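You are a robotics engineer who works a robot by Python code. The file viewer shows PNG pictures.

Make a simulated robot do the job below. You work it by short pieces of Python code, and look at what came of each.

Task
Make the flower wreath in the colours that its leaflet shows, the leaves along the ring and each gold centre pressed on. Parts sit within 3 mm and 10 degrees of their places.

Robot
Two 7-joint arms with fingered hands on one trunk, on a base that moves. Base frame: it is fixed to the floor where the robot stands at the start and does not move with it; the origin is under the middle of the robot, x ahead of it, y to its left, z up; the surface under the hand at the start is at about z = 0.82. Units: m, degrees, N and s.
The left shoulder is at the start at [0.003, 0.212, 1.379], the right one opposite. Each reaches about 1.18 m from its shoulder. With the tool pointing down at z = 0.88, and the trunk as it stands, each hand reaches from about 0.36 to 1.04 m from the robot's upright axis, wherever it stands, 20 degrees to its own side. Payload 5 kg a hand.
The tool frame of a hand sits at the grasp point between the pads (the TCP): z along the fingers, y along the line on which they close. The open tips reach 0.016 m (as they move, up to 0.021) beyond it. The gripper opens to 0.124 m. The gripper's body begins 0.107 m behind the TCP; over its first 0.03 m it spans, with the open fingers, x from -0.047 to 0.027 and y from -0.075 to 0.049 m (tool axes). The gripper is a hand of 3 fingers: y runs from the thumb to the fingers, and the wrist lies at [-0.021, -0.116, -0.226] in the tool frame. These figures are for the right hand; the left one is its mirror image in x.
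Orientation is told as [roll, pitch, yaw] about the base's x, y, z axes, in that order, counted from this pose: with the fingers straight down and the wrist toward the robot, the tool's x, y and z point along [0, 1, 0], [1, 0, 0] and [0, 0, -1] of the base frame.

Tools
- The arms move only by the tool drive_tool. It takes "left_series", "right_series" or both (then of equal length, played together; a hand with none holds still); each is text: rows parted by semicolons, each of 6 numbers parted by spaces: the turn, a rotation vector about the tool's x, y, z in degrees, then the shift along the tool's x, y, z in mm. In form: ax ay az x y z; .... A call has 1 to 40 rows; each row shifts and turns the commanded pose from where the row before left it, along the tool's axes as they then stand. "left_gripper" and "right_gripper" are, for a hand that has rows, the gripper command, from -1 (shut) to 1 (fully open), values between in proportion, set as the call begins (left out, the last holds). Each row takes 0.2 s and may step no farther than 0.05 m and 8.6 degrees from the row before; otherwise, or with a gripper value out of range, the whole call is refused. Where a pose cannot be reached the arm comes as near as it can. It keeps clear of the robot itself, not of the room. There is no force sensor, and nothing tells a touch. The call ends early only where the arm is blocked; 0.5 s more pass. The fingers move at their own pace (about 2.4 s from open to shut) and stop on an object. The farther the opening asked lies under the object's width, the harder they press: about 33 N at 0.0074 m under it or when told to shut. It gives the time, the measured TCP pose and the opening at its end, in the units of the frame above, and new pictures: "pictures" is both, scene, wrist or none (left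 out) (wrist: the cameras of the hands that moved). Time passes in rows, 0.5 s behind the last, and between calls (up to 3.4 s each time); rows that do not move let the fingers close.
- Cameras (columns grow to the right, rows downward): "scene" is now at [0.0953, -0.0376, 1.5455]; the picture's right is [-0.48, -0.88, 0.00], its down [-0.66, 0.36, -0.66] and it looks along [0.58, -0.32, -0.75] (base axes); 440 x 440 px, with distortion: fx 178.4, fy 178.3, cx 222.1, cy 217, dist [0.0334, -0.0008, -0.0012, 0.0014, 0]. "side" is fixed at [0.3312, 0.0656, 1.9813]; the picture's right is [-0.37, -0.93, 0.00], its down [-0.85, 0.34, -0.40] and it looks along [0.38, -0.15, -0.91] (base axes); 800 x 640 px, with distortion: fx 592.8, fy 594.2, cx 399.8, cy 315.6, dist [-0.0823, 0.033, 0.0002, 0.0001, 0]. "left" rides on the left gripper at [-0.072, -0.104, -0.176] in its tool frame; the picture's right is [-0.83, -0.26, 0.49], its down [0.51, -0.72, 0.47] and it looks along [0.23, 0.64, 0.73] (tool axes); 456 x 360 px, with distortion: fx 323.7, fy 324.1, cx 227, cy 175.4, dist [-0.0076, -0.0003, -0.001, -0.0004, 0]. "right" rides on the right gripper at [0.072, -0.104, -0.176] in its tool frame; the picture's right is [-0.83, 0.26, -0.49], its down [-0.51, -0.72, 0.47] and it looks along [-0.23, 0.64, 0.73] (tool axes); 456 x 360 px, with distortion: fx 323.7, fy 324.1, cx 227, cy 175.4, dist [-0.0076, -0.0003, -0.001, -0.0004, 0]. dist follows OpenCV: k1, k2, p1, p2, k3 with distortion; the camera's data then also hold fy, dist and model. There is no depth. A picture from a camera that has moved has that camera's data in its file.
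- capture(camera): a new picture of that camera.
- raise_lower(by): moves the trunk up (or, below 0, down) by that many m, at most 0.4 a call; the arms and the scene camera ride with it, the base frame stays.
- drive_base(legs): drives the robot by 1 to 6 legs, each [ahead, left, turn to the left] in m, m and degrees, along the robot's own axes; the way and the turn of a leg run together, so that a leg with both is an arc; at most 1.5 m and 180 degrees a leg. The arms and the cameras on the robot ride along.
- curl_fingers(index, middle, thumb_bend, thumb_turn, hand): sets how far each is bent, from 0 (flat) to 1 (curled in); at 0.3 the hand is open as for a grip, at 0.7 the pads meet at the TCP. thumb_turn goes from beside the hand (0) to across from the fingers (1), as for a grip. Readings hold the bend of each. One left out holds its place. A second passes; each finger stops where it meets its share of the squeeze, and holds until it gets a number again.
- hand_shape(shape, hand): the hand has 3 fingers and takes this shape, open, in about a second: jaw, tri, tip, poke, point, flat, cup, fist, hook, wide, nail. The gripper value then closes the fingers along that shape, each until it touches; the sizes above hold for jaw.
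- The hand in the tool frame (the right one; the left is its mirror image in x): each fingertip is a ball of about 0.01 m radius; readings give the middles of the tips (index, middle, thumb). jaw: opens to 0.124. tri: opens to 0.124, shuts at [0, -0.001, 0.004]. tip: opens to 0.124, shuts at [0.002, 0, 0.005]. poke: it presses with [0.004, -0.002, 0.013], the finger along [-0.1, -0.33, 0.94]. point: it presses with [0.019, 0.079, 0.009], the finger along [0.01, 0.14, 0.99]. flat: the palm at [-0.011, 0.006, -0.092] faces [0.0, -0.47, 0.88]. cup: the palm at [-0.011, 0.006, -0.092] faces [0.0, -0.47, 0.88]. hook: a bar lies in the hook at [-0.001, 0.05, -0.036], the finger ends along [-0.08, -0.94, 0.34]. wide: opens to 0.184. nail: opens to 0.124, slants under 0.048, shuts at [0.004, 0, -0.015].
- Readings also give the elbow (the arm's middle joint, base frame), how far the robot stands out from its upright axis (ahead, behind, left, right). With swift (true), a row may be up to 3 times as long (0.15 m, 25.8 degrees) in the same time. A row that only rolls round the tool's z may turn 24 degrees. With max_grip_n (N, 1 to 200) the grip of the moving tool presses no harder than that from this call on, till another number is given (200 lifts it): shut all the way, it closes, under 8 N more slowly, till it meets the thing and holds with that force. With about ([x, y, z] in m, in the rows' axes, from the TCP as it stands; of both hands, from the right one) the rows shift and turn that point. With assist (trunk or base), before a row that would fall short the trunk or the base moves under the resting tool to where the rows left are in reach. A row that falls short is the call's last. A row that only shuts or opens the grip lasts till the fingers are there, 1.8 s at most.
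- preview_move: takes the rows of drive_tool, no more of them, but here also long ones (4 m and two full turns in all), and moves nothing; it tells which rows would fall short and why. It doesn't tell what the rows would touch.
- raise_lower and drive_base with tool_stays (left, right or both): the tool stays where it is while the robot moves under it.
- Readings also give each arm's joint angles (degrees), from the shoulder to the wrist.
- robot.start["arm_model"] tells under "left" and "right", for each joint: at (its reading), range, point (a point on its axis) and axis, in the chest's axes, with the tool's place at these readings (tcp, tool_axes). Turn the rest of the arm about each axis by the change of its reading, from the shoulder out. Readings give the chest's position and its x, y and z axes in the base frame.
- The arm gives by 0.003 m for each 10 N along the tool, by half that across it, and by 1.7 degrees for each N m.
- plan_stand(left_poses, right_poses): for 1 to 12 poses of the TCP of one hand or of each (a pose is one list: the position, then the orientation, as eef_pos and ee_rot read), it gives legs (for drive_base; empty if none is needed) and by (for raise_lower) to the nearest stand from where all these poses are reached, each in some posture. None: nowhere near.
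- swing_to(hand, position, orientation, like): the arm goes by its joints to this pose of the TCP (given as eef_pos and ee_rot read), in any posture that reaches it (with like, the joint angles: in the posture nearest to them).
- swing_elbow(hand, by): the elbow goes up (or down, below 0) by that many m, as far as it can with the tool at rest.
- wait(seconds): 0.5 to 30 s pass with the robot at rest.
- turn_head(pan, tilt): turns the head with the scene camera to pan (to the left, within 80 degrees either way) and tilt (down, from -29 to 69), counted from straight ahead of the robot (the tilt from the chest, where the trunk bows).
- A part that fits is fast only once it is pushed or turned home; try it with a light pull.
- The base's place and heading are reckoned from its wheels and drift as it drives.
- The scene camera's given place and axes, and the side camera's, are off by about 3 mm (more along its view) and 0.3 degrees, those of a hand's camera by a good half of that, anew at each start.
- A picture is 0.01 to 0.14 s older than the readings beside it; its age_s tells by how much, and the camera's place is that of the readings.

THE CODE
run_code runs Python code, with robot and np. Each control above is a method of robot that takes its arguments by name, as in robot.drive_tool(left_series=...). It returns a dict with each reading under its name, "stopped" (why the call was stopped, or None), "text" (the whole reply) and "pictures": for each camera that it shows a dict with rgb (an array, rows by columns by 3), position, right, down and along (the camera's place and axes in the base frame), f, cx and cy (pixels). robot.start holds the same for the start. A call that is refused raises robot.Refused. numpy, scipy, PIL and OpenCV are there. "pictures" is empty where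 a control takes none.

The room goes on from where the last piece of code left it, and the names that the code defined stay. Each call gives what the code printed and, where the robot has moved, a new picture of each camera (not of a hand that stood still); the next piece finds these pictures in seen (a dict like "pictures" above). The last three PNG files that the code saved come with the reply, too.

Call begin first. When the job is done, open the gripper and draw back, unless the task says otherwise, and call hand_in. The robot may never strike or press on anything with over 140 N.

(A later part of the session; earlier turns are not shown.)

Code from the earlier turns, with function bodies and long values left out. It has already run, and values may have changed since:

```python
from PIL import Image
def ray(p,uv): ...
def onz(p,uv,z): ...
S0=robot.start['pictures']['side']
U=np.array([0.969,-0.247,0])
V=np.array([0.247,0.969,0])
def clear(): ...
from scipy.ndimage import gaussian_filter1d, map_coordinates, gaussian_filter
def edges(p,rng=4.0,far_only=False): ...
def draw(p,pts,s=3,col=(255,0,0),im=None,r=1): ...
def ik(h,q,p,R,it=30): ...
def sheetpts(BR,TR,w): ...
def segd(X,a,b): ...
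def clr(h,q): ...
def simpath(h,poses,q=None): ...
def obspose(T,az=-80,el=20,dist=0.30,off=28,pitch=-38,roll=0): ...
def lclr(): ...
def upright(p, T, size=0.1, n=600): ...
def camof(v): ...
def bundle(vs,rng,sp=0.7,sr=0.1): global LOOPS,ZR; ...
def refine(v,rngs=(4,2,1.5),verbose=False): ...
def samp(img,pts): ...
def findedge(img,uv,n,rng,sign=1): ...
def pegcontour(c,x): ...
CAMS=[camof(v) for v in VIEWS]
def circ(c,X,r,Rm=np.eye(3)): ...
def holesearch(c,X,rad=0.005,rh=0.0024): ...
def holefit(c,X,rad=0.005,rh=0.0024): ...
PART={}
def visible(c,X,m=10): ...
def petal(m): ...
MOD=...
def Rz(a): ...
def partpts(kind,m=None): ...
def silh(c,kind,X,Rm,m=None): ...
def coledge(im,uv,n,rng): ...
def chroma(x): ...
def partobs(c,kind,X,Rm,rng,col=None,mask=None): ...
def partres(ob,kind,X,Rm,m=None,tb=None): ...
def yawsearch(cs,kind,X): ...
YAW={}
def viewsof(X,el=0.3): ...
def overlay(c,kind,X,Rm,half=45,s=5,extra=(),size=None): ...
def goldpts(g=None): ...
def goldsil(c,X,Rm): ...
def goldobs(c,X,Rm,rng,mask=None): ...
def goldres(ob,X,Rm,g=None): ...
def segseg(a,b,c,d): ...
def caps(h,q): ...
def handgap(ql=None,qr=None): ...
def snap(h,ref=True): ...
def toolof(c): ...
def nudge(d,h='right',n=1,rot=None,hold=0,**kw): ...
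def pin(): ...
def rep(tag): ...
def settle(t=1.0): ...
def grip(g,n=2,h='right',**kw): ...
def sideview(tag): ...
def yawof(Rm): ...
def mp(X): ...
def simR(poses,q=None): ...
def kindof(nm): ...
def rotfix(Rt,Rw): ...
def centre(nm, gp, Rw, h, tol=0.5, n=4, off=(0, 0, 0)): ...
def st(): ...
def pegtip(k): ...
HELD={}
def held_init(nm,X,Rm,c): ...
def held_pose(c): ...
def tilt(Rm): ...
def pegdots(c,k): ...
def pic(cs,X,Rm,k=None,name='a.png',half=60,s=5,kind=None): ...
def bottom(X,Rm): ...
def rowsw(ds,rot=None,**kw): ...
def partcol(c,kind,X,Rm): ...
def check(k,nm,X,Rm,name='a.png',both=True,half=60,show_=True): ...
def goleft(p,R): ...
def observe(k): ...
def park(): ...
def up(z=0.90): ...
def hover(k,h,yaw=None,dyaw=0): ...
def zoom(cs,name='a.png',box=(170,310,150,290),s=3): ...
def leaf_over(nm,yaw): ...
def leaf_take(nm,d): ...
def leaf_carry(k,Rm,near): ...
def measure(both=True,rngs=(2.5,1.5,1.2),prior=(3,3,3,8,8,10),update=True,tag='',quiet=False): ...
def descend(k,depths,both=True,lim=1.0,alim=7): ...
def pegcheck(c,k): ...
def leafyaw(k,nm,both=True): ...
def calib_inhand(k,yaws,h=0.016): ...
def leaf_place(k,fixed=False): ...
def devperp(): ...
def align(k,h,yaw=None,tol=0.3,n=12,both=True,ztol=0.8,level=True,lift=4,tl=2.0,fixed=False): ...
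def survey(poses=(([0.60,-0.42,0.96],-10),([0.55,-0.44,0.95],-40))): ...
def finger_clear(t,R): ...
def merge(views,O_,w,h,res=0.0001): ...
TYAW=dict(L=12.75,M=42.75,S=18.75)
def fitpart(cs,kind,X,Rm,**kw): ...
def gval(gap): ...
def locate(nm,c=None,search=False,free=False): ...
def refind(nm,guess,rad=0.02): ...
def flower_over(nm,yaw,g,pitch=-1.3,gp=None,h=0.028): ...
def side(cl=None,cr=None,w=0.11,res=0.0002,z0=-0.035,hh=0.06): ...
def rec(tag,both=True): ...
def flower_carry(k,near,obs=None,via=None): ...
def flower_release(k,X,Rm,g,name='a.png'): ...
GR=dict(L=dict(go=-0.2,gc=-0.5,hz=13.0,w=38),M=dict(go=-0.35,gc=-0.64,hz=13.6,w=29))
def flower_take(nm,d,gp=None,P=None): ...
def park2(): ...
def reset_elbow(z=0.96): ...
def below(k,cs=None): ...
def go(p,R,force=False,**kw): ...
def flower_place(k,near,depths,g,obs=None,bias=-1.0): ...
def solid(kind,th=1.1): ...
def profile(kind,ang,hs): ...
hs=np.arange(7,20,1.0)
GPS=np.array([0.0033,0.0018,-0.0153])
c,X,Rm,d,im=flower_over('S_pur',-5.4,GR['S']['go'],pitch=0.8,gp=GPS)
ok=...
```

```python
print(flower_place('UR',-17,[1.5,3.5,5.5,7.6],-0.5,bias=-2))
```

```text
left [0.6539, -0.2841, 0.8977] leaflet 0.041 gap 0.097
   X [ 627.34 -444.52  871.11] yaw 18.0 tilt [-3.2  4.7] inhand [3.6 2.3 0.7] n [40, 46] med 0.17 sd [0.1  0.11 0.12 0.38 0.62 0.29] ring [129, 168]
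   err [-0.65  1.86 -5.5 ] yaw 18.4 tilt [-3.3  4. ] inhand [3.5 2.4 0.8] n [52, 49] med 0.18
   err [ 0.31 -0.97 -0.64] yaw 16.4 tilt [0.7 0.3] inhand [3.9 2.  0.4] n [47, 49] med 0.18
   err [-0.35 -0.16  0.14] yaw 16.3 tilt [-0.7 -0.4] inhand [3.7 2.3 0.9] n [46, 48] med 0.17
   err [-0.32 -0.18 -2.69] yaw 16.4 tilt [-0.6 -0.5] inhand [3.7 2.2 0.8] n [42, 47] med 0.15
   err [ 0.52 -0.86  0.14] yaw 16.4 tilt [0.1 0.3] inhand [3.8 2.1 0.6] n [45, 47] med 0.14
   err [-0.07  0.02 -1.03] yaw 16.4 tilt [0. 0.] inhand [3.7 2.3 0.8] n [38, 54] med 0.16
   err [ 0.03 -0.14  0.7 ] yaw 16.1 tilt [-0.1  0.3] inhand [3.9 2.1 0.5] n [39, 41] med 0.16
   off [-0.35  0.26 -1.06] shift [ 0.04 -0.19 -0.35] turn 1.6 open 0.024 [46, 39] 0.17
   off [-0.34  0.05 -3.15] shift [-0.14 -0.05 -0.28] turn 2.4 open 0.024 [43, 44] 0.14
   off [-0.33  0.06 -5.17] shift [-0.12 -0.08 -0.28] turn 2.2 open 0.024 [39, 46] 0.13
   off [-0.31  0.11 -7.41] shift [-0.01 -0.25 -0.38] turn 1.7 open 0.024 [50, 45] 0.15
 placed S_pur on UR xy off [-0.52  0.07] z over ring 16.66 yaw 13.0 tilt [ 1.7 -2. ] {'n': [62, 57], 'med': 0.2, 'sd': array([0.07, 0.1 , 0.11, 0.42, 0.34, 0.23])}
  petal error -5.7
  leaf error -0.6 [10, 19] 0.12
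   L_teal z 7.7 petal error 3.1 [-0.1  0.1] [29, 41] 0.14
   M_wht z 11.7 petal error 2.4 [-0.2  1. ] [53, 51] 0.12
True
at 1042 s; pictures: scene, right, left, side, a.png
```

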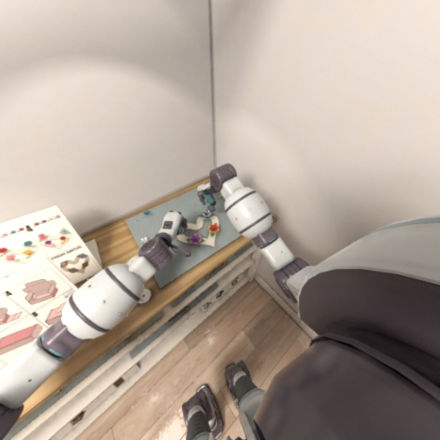

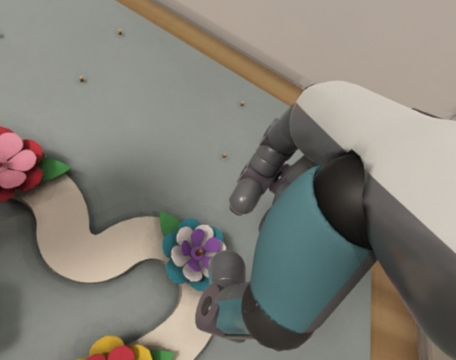

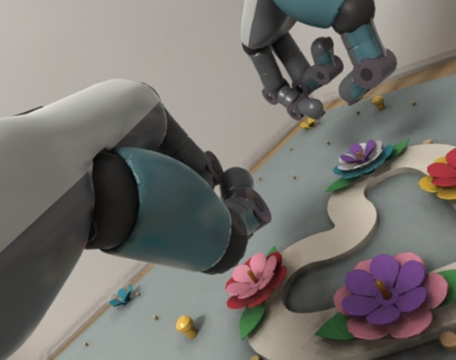

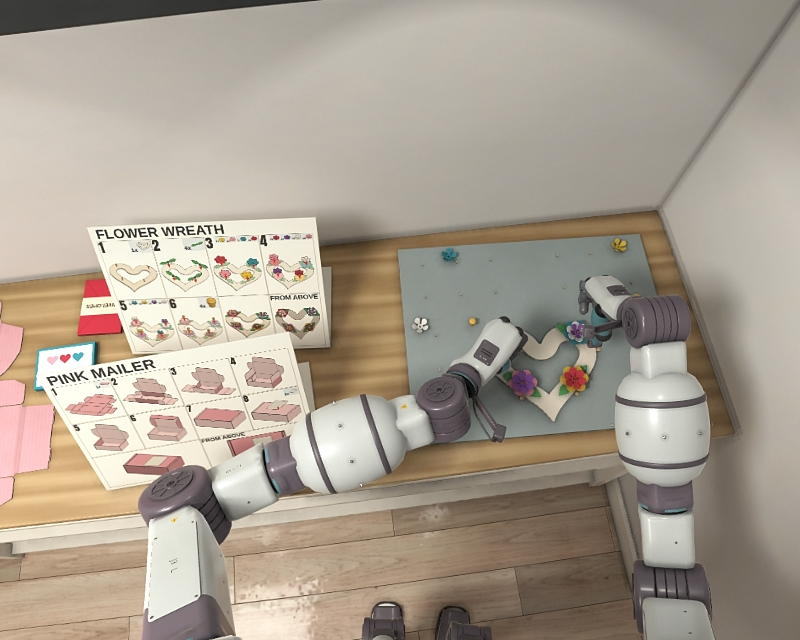

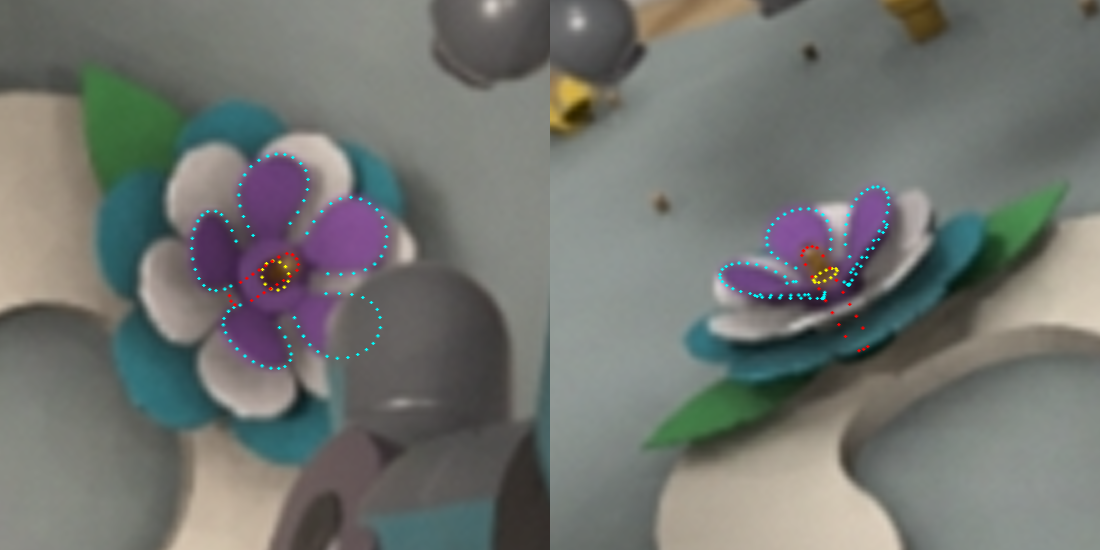

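```python
Sx=dict(S0);Sx['position']=S0['position']+[-0.001,0.005,0]
obs=[(Sx,[(700,152),(760,58)]),(CAMS[17],[(310,48),(340,17)]),(CAMS[18],[(275,70),(305,25)]),(CAMS[12],[(345,75),(315,25)])]
A=[];b=[];ims=[]
for c,pts in obs:
    g=gaussian_filter(c['rgb'].astype(float).mean(2),1.0);p0,p1=map(np.array,pts);t=(p1-p0)/np.linalg.norm(p1-p0);n=np.array([t[1],-t[0]]);P=[]
    for s in np.linspace(0,1,8):
        u=p0+(p1-p0)*s;k=np.arange(-12,12,0.5);v=samp(g,u+k[:,None]*n);v=v-np.polyval(np.polyfit(k,v,1),k);P.append(u+k[v.argmin()]*n)
    d=ray(c,P)[:,:2];d/=np.linalg.norm(d,axis=1,keepdims=True);a=np.degrees(np.arctan2(d[:,1],d[:,0]));print(a.round(2))
    a=np.radians(np.median(a));nn=np.array([-np.sin(a),np.cos(a)]);A.append(nn);b.append(nn@c['position'][:2])
xy=np.linalg.lstsq(np.array(A),np.array(b),rcond=None)[0];print(xy,xy@U[:2],xy@V[:2],(np.array(A)@xy-b)*1000)
for nm in ('S_teal','S_yel'): print(nm,PART[nm]@U,PART[nm]@V)
print(onz(CAMS[21],[(150,50),(100,20)],0.82)@U,onz(CAMS[20],[(50,115),(150,175)],0.82)@U)
```

```text
[-59.4  -59.4  -59.4  -59.4  -59.35 -59.41 -59.36 -59.36]
[-48.83 -48.87 -48.82 -48.85 -48.8  -48.84 -48.87 -48.9 ]
[-51.63 -51.65 -51.57 -51.59 -51.6  -51.62 -51.55 -51.56]
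[-61.81 -61.84 -61.78 -61.81 -61.83 -61.85 -61.8  -61.82]
[ 0.8422 -0.7943] 1.0122554871011988 -0.561618042077567 [ 0.4038  0.732  -1.0218 -0.1111]
S_teal 0.9378835573968982 -0.04018567158752417
S_yel 0.9156773262368372 -0.4278063286905937
[1.1334 1.1217] [1.0108 0.9984]
at 1042 s; pictures: none, as the robot has not moved
```

```python
up(0.90);park2()
go([0.80,-0.30,0.90],-60.5)
c,X,Rm,d,im=flower_over('S_teal',-60.5,GR['S']['go'],pitch=0.3,gp=GPS);Image.fromarray(im).save('a.png')
ok=False
if abs((yawof(Rm)-47.5+36)%72-36)<3: ok=flower_take('S_teal',d,gp=GPS);print(ok)
```

```text
parked [0.5092, 0.004, 0.9227]
  seen [ 900.8344 -271.1106  831.9994] 46.2 [65] 0.12
  S_teal [ 899.2 -271.2  832. ] yaw 46.2 [50] 0.13 ring 0 err [-1.51  0.59 -1.42] [-0.  -0.2 -0.2]
  S_teal [ 899.7 -270.7  832. ] yaw 46.3 [57] 0.13 ring 0 err [-0.58 -0.5  -0.08] [ 0.1 -0.1 -0.1]
  pos [0.8945, -0.27, 0.8443] [-0.1, 0.3, -60.3] open 32.0 idx [  4.8  26.6 -14.1] thb [  3.5 -27.3 -17.4]
  left to go [ 1.48 -0.62 -3.84] [18] 0.31
  left to go [-0.79 -0.01  0.9 ] [53] 0.13
  left to go [-0.76 -0.07 -0.31] [50] 0.16
  pos [0.8953, -0.2701, 0.8313] [-0.1, 0.3, -60.3] open 24.2 idx [  4.3  21.4 -14.8] thb [  3.6 -23.2 -17.1]
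  shut X [ 900.14 -271.67  832.6 ] yaw 51.8 tilt [ 0.6 -1.5] inhand [ 2.9  1.6 -0.5] n [44] med 0.19 sd [0.09 0.34 0.43 0.49 0.91 0.33] ring [0]
  4 up X [ 899.83 -269.76  836.66] yaw 53.5 tilt [-2.2  0.1] inhand [ 3.1  0.8 -0.7] n [47] med 0.22 sd [0.1  0.53 0.68 0.53 0.86 0.38] ring [0]
  pos [0.8957, -0.2717, 0.8361] [-0.1, 0.3, -60.3] open 24.3 idx [  4.3  21.4 -14.8] thb [  3.6 -23.2 -17.1]
  lifted X [ 899.32 -270.29  856.59] yaw 52.9 tilt [-1.7 -0.6] inhand [ 3.3  0.6 -0.9] n [46] med 0.22 sd [0.11 0.5  0.65 0.48 0.83 0.35] ring [0]
  pos [0.8958, -0.2727, 0.855] [-0.1, 0.3, -60.3] open 24.3 idx [  4.3  21.4 -14.8] thb [  3.6 -23.2 -17.1]
True
at 1065 s; pictures: scene, right, left, side, a.png, b.png
```

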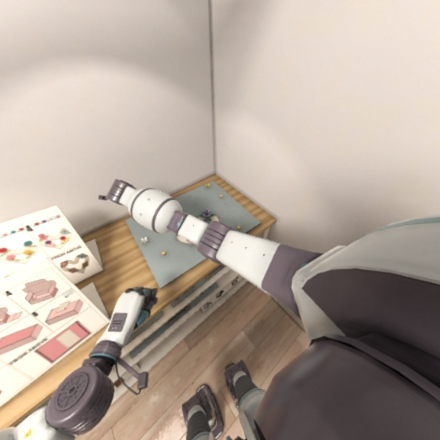

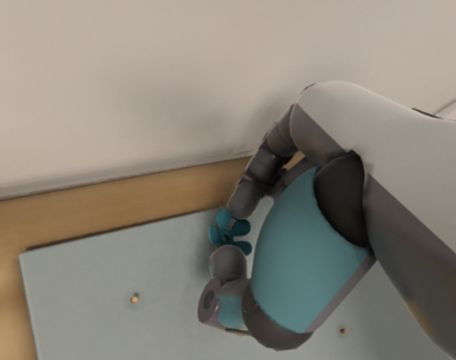

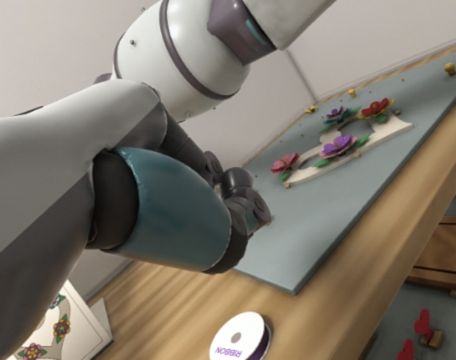

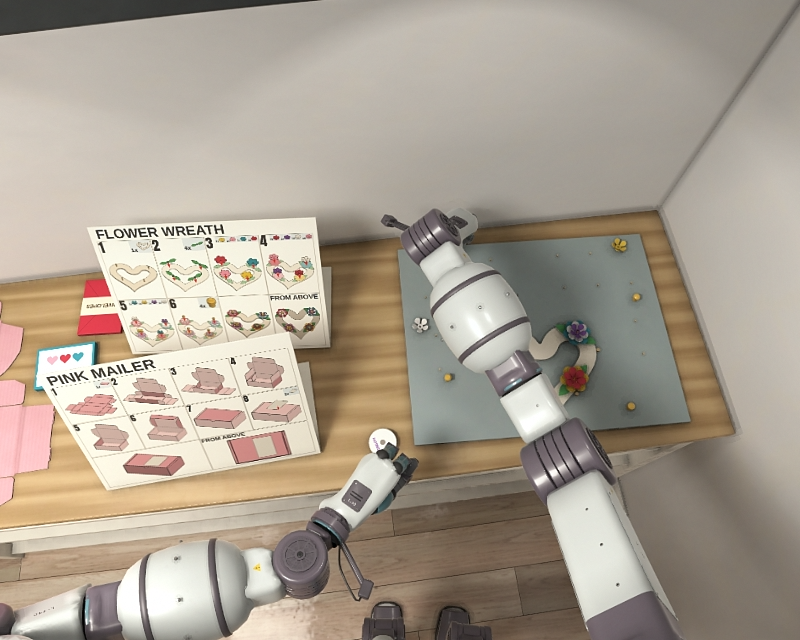

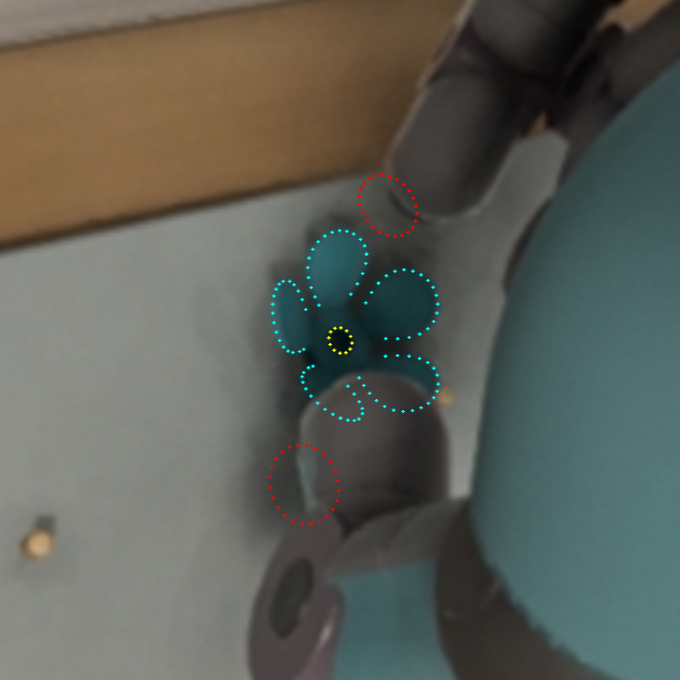

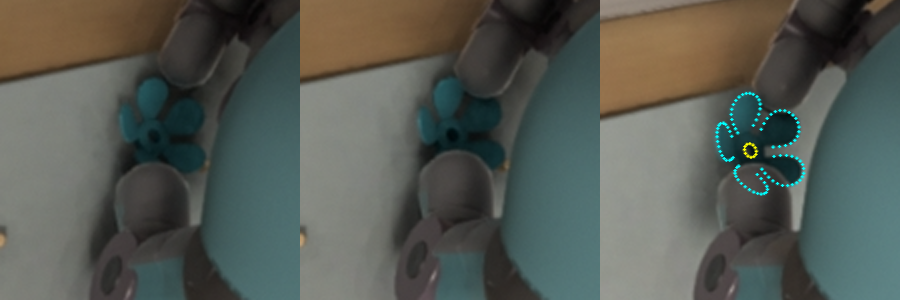

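```python
import inspect
st()
up(0.90)
go([0.80,-0.30,0.90],-60.5)
st()
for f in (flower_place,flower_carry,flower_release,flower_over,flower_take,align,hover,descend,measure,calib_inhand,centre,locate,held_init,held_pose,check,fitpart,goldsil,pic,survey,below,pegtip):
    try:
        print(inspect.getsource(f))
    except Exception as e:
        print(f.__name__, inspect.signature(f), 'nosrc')
print(HELD)
```

```text
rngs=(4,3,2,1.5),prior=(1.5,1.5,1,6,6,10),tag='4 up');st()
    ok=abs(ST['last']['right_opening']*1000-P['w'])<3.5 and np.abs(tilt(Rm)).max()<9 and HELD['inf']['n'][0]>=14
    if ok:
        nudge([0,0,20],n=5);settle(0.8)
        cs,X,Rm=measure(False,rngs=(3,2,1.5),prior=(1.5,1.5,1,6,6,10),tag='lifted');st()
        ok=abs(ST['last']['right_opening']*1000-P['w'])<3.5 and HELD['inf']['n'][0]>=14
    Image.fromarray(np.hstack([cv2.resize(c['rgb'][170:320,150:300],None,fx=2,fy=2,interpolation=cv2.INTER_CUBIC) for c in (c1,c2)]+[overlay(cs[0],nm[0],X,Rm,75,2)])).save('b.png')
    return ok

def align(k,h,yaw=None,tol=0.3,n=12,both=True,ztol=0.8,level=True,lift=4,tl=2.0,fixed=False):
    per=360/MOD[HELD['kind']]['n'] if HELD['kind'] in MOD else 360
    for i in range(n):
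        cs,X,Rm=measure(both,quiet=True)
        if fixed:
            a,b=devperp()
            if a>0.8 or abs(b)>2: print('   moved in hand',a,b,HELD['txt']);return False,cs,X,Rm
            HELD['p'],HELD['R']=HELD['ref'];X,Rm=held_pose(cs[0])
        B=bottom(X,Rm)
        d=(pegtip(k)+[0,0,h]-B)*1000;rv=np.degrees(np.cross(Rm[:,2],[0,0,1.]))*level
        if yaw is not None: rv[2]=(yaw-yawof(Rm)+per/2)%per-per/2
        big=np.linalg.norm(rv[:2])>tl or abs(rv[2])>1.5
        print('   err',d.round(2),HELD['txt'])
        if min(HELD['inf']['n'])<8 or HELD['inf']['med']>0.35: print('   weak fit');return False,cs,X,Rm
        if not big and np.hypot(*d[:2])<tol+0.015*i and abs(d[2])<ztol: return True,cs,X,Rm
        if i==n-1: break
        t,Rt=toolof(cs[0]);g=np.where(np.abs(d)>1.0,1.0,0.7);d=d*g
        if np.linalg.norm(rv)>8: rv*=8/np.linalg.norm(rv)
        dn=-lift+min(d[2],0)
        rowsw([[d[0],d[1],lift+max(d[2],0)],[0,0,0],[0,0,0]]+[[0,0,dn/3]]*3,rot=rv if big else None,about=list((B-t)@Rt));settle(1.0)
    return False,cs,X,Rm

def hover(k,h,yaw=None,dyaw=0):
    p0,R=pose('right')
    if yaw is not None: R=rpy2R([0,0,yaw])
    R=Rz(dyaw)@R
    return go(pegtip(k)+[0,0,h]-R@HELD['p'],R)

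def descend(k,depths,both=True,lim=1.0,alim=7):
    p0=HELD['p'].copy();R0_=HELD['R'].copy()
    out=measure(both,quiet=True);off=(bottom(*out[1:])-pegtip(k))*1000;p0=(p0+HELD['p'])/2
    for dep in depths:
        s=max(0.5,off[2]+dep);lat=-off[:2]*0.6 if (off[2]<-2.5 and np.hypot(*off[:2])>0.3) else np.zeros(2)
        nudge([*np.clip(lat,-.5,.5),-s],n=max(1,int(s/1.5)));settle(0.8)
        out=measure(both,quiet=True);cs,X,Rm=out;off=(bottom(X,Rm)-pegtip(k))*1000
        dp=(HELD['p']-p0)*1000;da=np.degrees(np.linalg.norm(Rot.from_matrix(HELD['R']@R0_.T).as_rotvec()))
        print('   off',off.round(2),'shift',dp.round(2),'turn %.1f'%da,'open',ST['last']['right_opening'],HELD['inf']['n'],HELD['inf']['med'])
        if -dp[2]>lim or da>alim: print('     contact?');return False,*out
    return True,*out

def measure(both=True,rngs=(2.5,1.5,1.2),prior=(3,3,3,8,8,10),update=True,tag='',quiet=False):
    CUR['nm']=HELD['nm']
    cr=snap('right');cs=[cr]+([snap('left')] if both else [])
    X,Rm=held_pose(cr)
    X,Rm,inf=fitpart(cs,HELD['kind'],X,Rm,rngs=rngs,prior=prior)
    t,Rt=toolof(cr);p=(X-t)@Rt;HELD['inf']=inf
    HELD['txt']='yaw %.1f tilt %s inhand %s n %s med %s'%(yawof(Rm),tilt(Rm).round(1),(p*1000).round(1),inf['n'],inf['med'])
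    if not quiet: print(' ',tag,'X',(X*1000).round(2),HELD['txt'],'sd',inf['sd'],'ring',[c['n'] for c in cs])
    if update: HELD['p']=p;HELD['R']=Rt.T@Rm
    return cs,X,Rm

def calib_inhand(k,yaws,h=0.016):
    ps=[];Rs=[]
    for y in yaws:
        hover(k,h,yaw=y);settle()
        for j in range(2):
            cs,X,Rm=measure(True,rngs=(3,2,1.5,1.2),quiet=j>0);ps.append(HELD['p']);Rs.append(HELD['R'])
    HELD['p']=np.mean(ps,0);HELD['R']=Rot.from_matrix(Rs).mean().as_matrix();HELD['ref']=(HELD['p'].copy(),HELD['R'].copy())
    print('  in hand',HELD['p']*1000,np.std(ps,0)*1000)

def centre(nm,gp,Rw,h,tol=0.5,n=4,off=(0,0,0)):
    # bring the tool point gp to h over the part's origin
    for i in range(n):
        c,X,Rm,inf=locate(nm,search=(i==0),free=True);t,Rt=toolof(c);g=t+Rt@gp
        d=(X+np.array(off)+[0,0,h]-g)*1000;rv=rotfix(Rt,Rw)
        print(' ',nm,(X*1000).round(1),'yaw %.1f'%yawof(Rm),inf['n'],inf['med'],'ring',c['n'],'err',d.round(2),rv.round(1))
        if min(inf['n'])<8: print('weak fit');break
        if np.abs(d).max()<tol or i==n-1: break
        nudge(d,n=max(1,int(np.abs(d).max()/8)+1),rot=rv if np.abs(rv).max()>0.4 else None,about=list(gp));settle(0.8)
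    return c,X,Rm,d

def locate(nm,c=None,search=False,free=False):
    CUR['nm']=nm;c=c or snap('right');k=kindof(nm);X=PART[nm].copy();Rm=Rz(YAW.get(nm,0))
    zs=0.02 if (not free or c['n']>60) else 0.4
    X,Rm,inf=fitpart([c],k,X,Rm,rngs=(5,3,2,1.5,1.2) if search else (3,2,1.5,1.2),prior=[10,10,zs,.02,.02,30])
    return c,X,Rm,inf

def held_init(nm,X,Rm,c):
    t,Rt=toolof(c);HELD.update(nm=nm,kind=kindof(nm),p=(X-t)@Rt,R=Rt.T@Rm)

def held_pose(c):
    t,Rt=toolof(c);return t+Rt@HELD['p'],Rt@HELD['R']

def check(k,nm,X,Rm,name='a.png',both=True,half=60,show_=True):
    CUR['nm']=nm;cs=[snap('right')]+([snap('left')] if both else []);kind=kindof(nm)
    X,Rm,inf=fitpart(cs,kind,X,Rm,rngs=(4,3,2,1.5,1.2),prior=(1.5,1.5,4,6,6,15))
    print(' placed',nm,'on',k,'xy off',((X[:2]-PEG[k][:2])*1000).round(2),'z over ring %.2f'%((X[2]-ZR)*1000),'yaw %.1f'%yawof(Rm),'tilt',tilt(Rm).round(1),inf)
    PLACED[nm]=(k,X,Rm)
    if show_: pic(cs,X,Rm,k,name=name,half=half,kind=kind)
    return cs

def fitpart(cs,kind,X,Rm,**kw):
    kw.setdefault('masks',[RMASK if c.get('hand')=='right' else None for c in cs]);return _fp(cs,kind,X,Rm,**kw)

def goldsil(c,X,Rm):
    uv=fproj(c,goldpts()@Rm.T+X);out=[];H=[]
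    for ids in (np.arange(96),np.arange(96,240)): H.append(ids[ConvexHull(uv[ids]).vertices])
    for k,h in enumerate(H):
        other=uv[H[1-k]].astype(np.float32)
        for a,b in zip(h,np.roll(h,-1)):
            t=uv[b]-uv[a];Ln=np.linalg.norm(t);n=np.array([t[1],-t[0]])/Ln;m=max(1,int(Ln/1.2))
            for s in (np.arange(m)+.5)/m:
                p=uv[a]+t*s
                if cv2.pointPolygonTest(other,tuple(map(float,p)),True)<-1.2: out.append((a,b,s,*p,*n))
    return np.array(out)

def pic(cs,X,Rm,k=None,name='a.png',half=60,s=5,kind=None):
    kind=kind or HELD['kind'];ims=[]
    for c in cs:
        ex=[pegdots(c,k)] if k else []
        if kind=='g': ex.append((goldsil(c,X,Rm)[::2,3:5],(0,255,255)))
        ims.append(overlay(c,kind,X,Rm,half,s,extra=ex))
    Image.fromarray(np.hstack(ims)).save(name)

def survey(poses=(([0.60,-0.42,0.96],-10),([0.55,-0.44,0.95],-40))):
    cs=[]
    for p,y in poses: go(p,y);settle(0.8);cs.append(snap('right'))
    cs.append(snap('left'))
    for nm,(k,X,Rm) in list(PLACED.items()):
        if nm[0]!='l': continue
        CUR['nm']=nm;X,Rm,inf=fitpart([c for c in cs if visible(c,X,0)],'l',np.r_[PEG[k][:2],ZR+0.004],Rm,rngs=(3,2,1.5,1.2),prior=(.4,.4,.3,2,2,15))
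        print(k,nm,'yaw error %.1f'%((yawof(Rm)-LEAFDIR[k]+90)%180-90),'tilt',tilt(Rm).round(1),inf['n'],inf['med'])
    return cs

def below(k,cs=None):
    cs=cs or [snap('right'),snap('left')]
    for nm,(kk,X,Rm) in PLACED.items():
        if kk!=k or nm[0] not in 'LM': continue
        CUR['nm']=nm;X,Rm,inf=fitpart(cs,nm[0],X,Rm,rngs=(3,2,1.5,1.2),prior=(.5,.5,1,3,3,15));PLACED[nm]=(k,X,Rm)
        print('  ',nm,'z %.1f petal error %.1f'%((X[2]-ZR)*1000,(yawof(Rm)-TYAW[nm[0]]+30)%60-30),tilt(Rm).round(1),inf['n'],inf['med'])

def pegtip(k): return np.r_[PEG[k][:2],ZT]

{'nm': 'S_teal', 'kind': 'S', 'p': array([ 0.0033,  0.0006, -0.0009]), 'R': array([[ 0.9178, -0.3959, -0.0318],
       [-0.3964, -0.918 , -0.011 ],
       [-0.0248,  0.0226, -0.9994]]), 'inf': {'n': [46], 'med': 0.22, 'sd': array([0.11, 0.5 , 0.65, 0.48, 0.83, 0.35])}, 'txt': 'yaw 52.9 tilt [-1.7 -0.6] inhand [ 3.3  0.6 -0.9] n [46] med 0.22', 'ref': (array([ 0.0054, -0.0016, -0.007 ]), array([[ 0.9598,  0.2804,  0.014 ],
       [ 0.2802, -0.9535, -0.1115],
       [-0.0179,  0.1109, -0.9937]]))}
at 1068 s; pictures: scene, right, side
```

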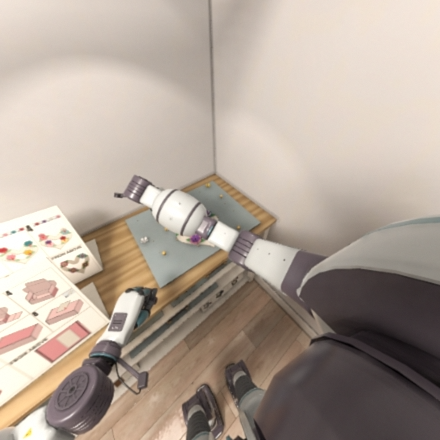

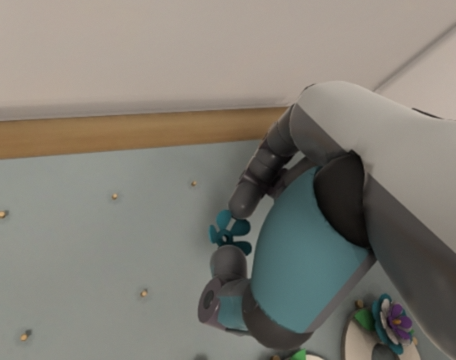

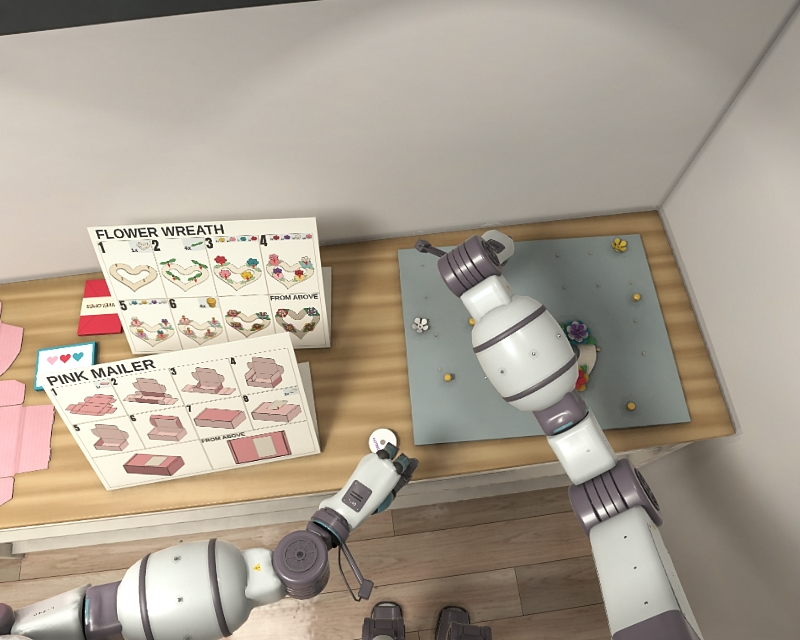

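```python
st()
print(GR,GPS)
```

```text
pos [0.7983, -0.2997, 0.8989] [-0.1, 0.3, -60.3] open 24.3 idx [  4.3  21.4 -14.8] thb [  3.6 -23.2 -17.1]
{'L': {'go': -0.2, 'gc': -0.5, 'hz': 13.0, 'w': 38}, 'M': {'go': -0.35, 'gc': -0.64, 'hz': 13.6, 'w': 30.5}, 'S': {'go': -0.48, 'gc': -0.76, 'hz': 14.6, 'w': 23.2}} [ 0.0033  0.0018 -0.0153]
at 1068 s; pictures: none, as the robot has not moved
```

```python
reset_elbow()
cs,X,Rm=flower_carry('LR',-17)
ok,cs,X,Rm=align('LR',0.004,yaw=TYAW['S']+2,tol=1.0,ztol=1.2)
if ok: ok,cs,X,Rm=align('LR',0.0012,yaw=TYAW['S']+2)
print(ok);pic(cs,X,Rm,'LR',half=65)
```

```text
elbow v -0.287 z 0.960, wrist v -0.236
  left [0.5808, -0.2634, 0.8857] leaflet 0.084 gap 0.068
   X [ 538.77 -391.    870.12] yaw 90.7 tilt [-7.1  0.8] inhand [3.2 1.4 0.3] n [39, 35] med 0.14 sd [0.1  0.11 0.13 0.35 0.58 0.32] ring [200, 203]
   err [ 0.26  0.81 -4.79] yaw 90.3 tilt [-6.1  1.3] inhand [3.2 1.3 0.2] n [48, 38] med 0.12
   err [0.98 0.04 0.27] yaw 93.0 tilt [ 0.2 -0.6] inhand [3.4 1.2 0.1] n [45, 43] med 0.14
   err [ 0.9   0.04 -2.47] yaw 92.9 tilt [ 0.  -0.6] inhand [3.4 1.3 0.1] n [48, 42] med 0.12
   err [-0.28  0.58  0.37] yaw 93.2 tilt [0.9 0.2] inhand [3.2 1.2 0. ] n [42, 41] med 0.11
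   err [ 0.16 -0.27 -0.29] yaw 93.1 tilt [-0.3 -0.3] inhand [3.3 1.3 0.1] n [37, 47] med 0.12
True
at 1086 s; pictures: scene, right, left, side, a.png
```

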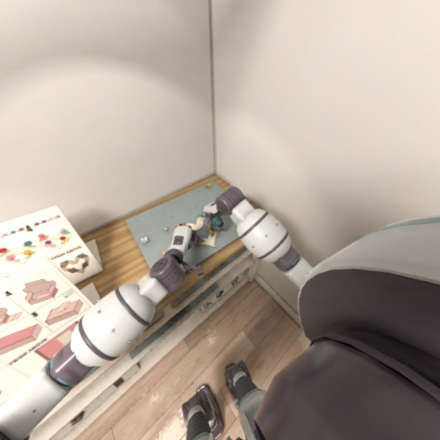

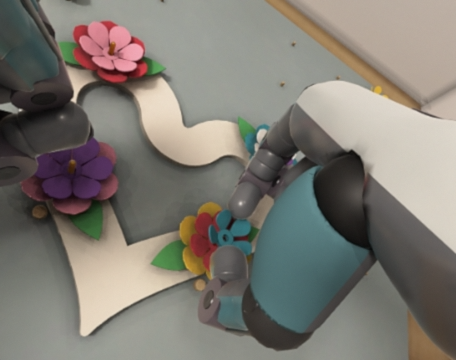

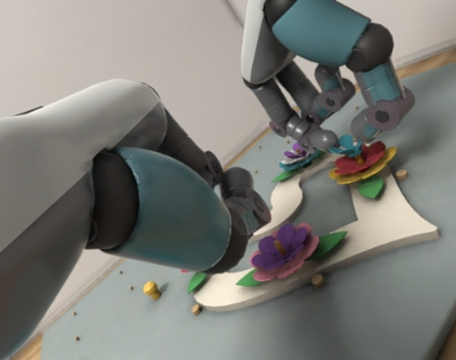

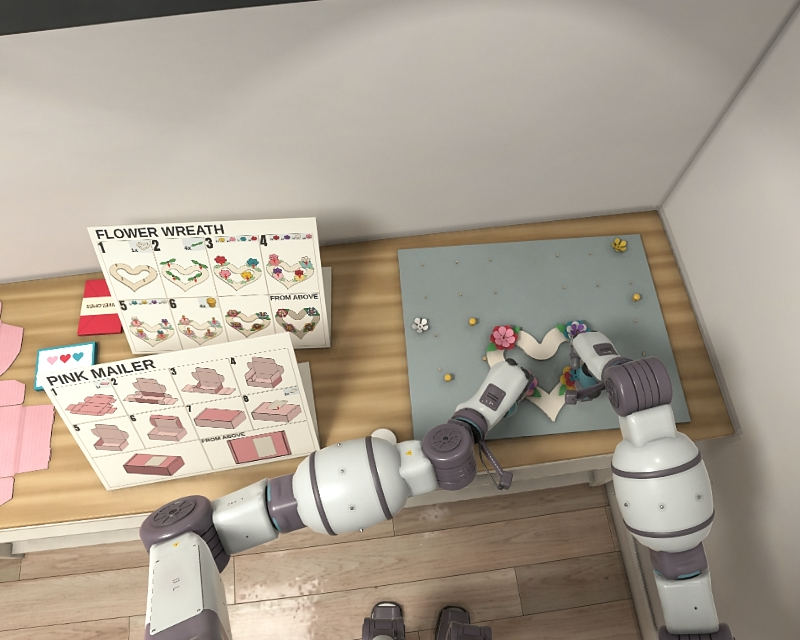

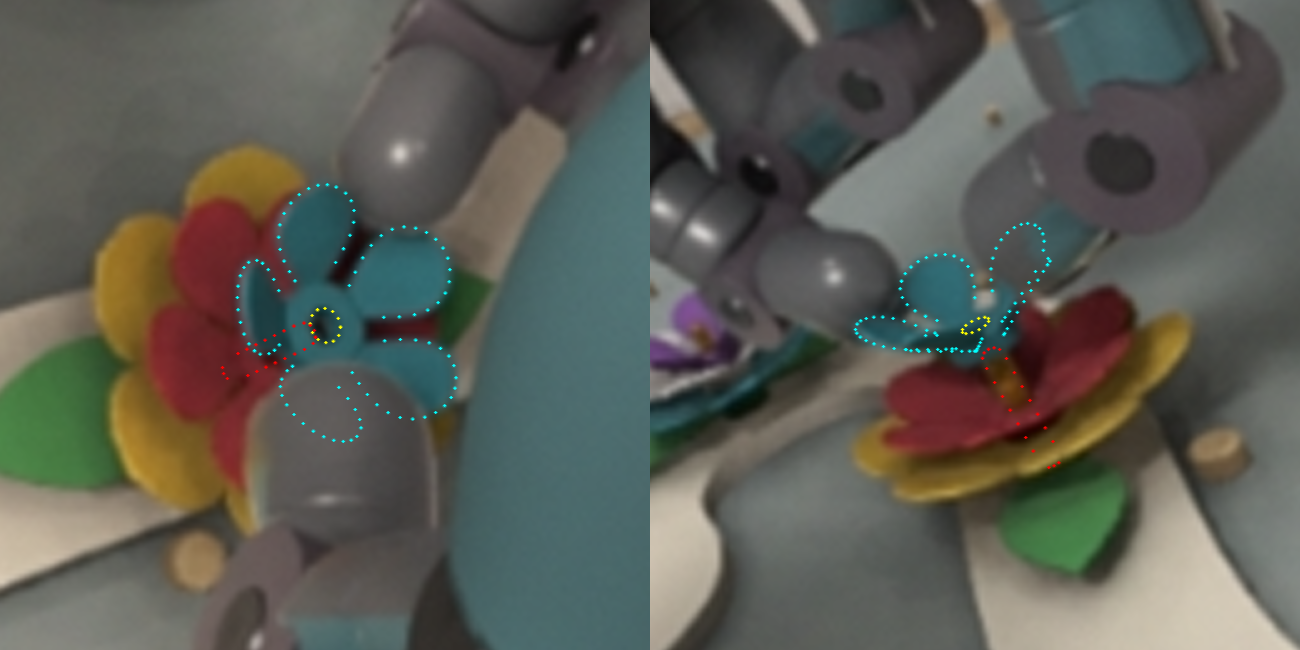

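```python
ok,cs,X,Rm=descend('LR',[1.5,3.5,5.5,7.6])
if ok: flower_release('LR',X,Rm,-0.5);below('LR')
else: pic(cs,X,Rm,'LR',half=65)
print(ok)
```

```text
off [-0.32  0.08 -1.71] shift [ 0.31 -0.08 -0.27] turn 1.1 open 0.024 [40, 43] 0.16
   off [-0.03 -0.79 -3.68] shift [ 0.09 -0.14 -0.18] turn 0.8 open 0.024 [46, 35] 0.14
   off [-0.35 -0.11 -5.35] shift [0.1  0.04 0.09] turn 0.7 open 0.024 [46, 41] 0.18
   off [ 0.41  0.27 -7.25] shift [-0.08  0.08  0.15] turn 0.6 open 0.024 [41, 43] 0.17
 placed S_teal on LR xy off [-0.19 -0.17] z over ring 16.43 yaw 87.3 tilt [0. 1.] {'n': [60, 44], 'med': 0.12, 'sd': array([0.07, 0.09, 0.11, 0.37, 0.37, 0.21])}
  petal error -3.5
  leaf error -0.3 [21, 19] 0.1
   L_yel z 8.1 petal error 0.3 [-0.2  0.4] [40, 41] 0.12
   M_red z 11.7 petal error 4.6 [0.5 0.4] [41, 41] 0.16
True
at 1096 s; pictures: scene, right, side, a.png
```

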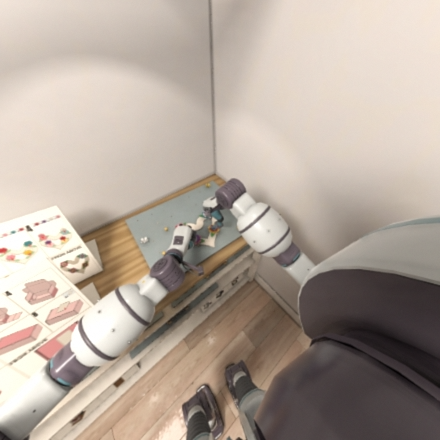

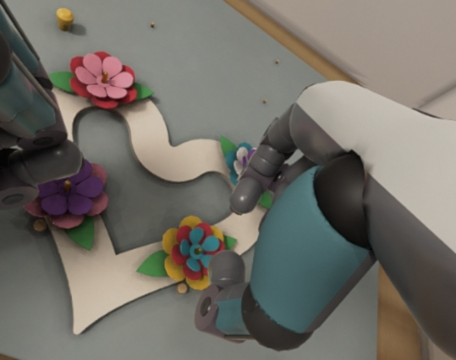

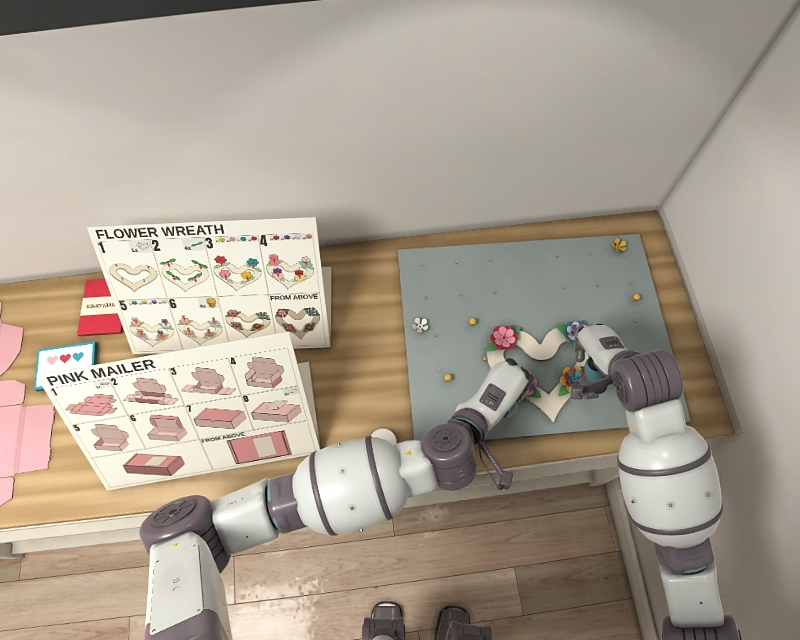

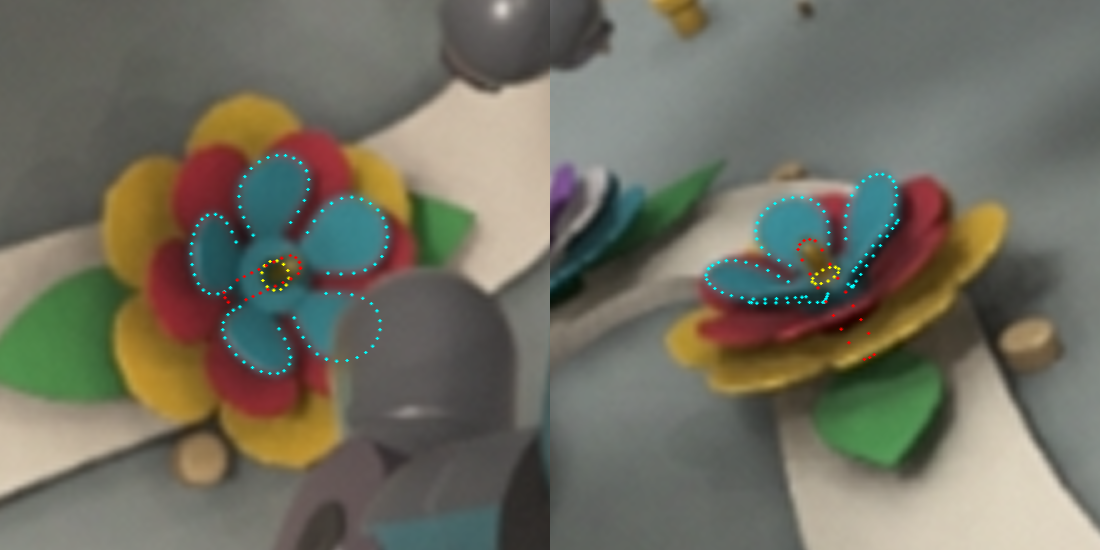

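```python
up(0.90);park()
print(PART['S_yel'],YAW['S_yel'])
c,X,Rm,d,im=flower_over('S_yel',-45.4,GR['S']['go'],pitch=0.5,gp=GPS)
Image.fromarray(im).save('a.png');print(d,clear())
```

```text
parked [0.5354, -0.0895, 1.0012]
[ 0.7816 -0.6407  0.832 ] 62.592307907838446
  seen [ 781.3149 -640.1081  831.9987] 60.9 [80] 0.12
  S_yel [ 782.3 -639.3  832.6] yaw 60.6 [63] 0.22 ring 0 err [ 0.78 -0.61  0.62] [ 0.  -0.1 -0. ]
  pos [0.7771, -0.6408, 0.8448] [-0.1, 0.6, -45.5] open 31.7 idx [  4.   25.9 -14.2] thb [  2.7 -26.5 -17.1]
[ 0.7823 -0.6107  0.621 ] elbow v -0.275 z 1.069, wrist v -0.388
at 1104 s; pictures: scene, right, left, side, a.png
```

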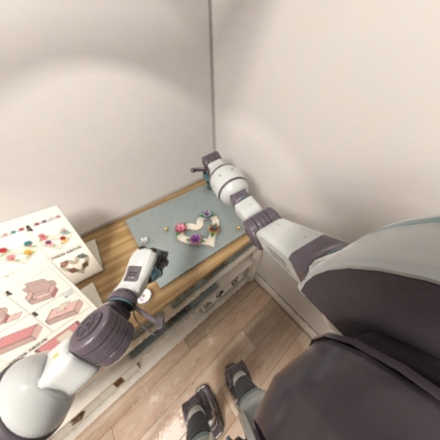

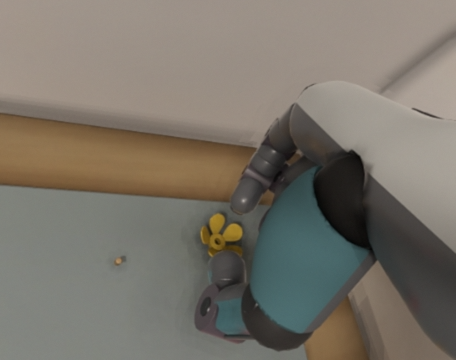

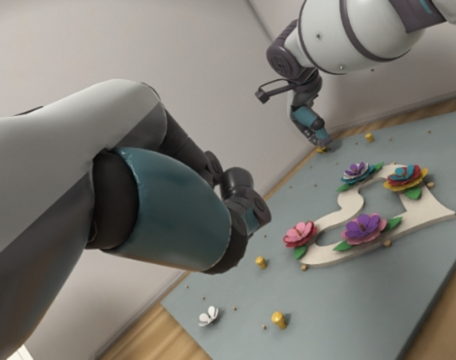

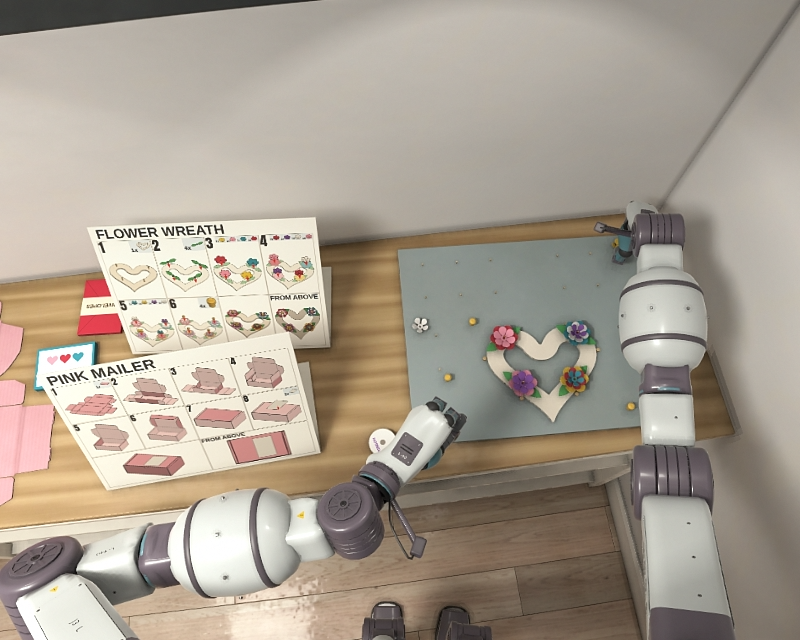

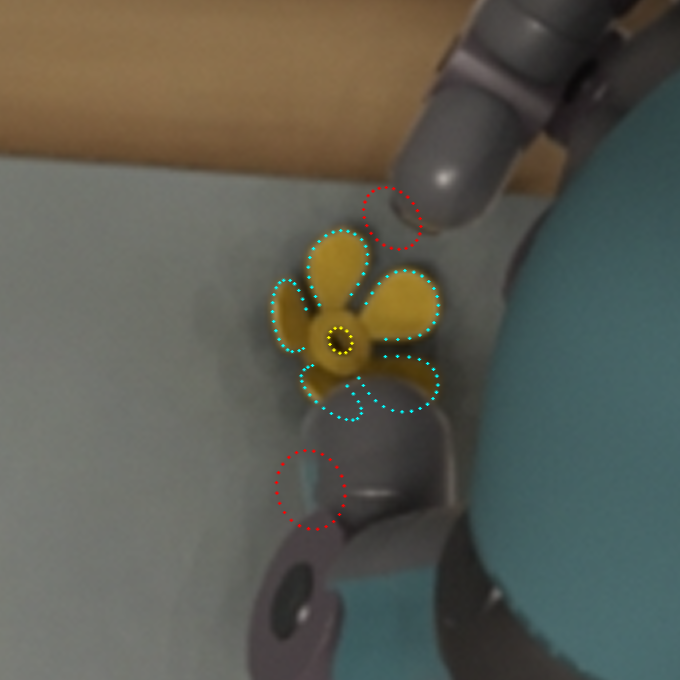

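```python
ok=flower_take('S_yel',d,gp=GPS);print(ok)
```

```text
left to go [-0.06 -2.13 -3.2 ] [54] 0.18
  left to go [-0.83 -0.85 -0.54] [53] 0.19
  pos [0.7777, -0.6399, 0.8335] [-0.1, 0.6, -45.5] open 22.7 idx [  5.   21.  -13.8] thb [  3.  -23.3 -16.6]
  shut X [ 779.79 -638.34  832.07] yaw 74.5 tilt [-0.8 -2.9] inhand [ 1.4  0.1 -0.7] n [51] med 0.31 sd [0.11 0.37 0.46 0.42 0.96 0.3 ] ring [0]
  4 up X [ 781.05 -635.39  839.34] yaw 74.6 tilt [-4.3 -4.4] inhand [ 2.6 -1.1 -2.5] n [54] med 0.2 sd [0.13 0.49 0.65 0.38 0.79 0.26] ring [0]
  pos [0.7791, -0.6393, 0.8374] [-0.1, 0.6, -45.5] open 22.6 idx [  5.7  19.7 -14.9] thb [  3.2 -22.8 -15.5]
  lifted X [ 779.43 -636.22  860.26] yaw 74.5 tilt [-3.8 -4.3] inhand [ 2.9 -1.6 -3.4] n [51] med 0.18 sd [0.14 0.5  0.66 0.38 0.83 0.36] ring [0]
  pos [0.779, -0.64, 0.8562] [-0.1, 0.6, -45.5] open 22.6 idx [  5.7  19.7 -14.9] thb [  3.2 -22.8 -15.5]
True
at 1114 s; pictures: scene, right, side, b.png
```

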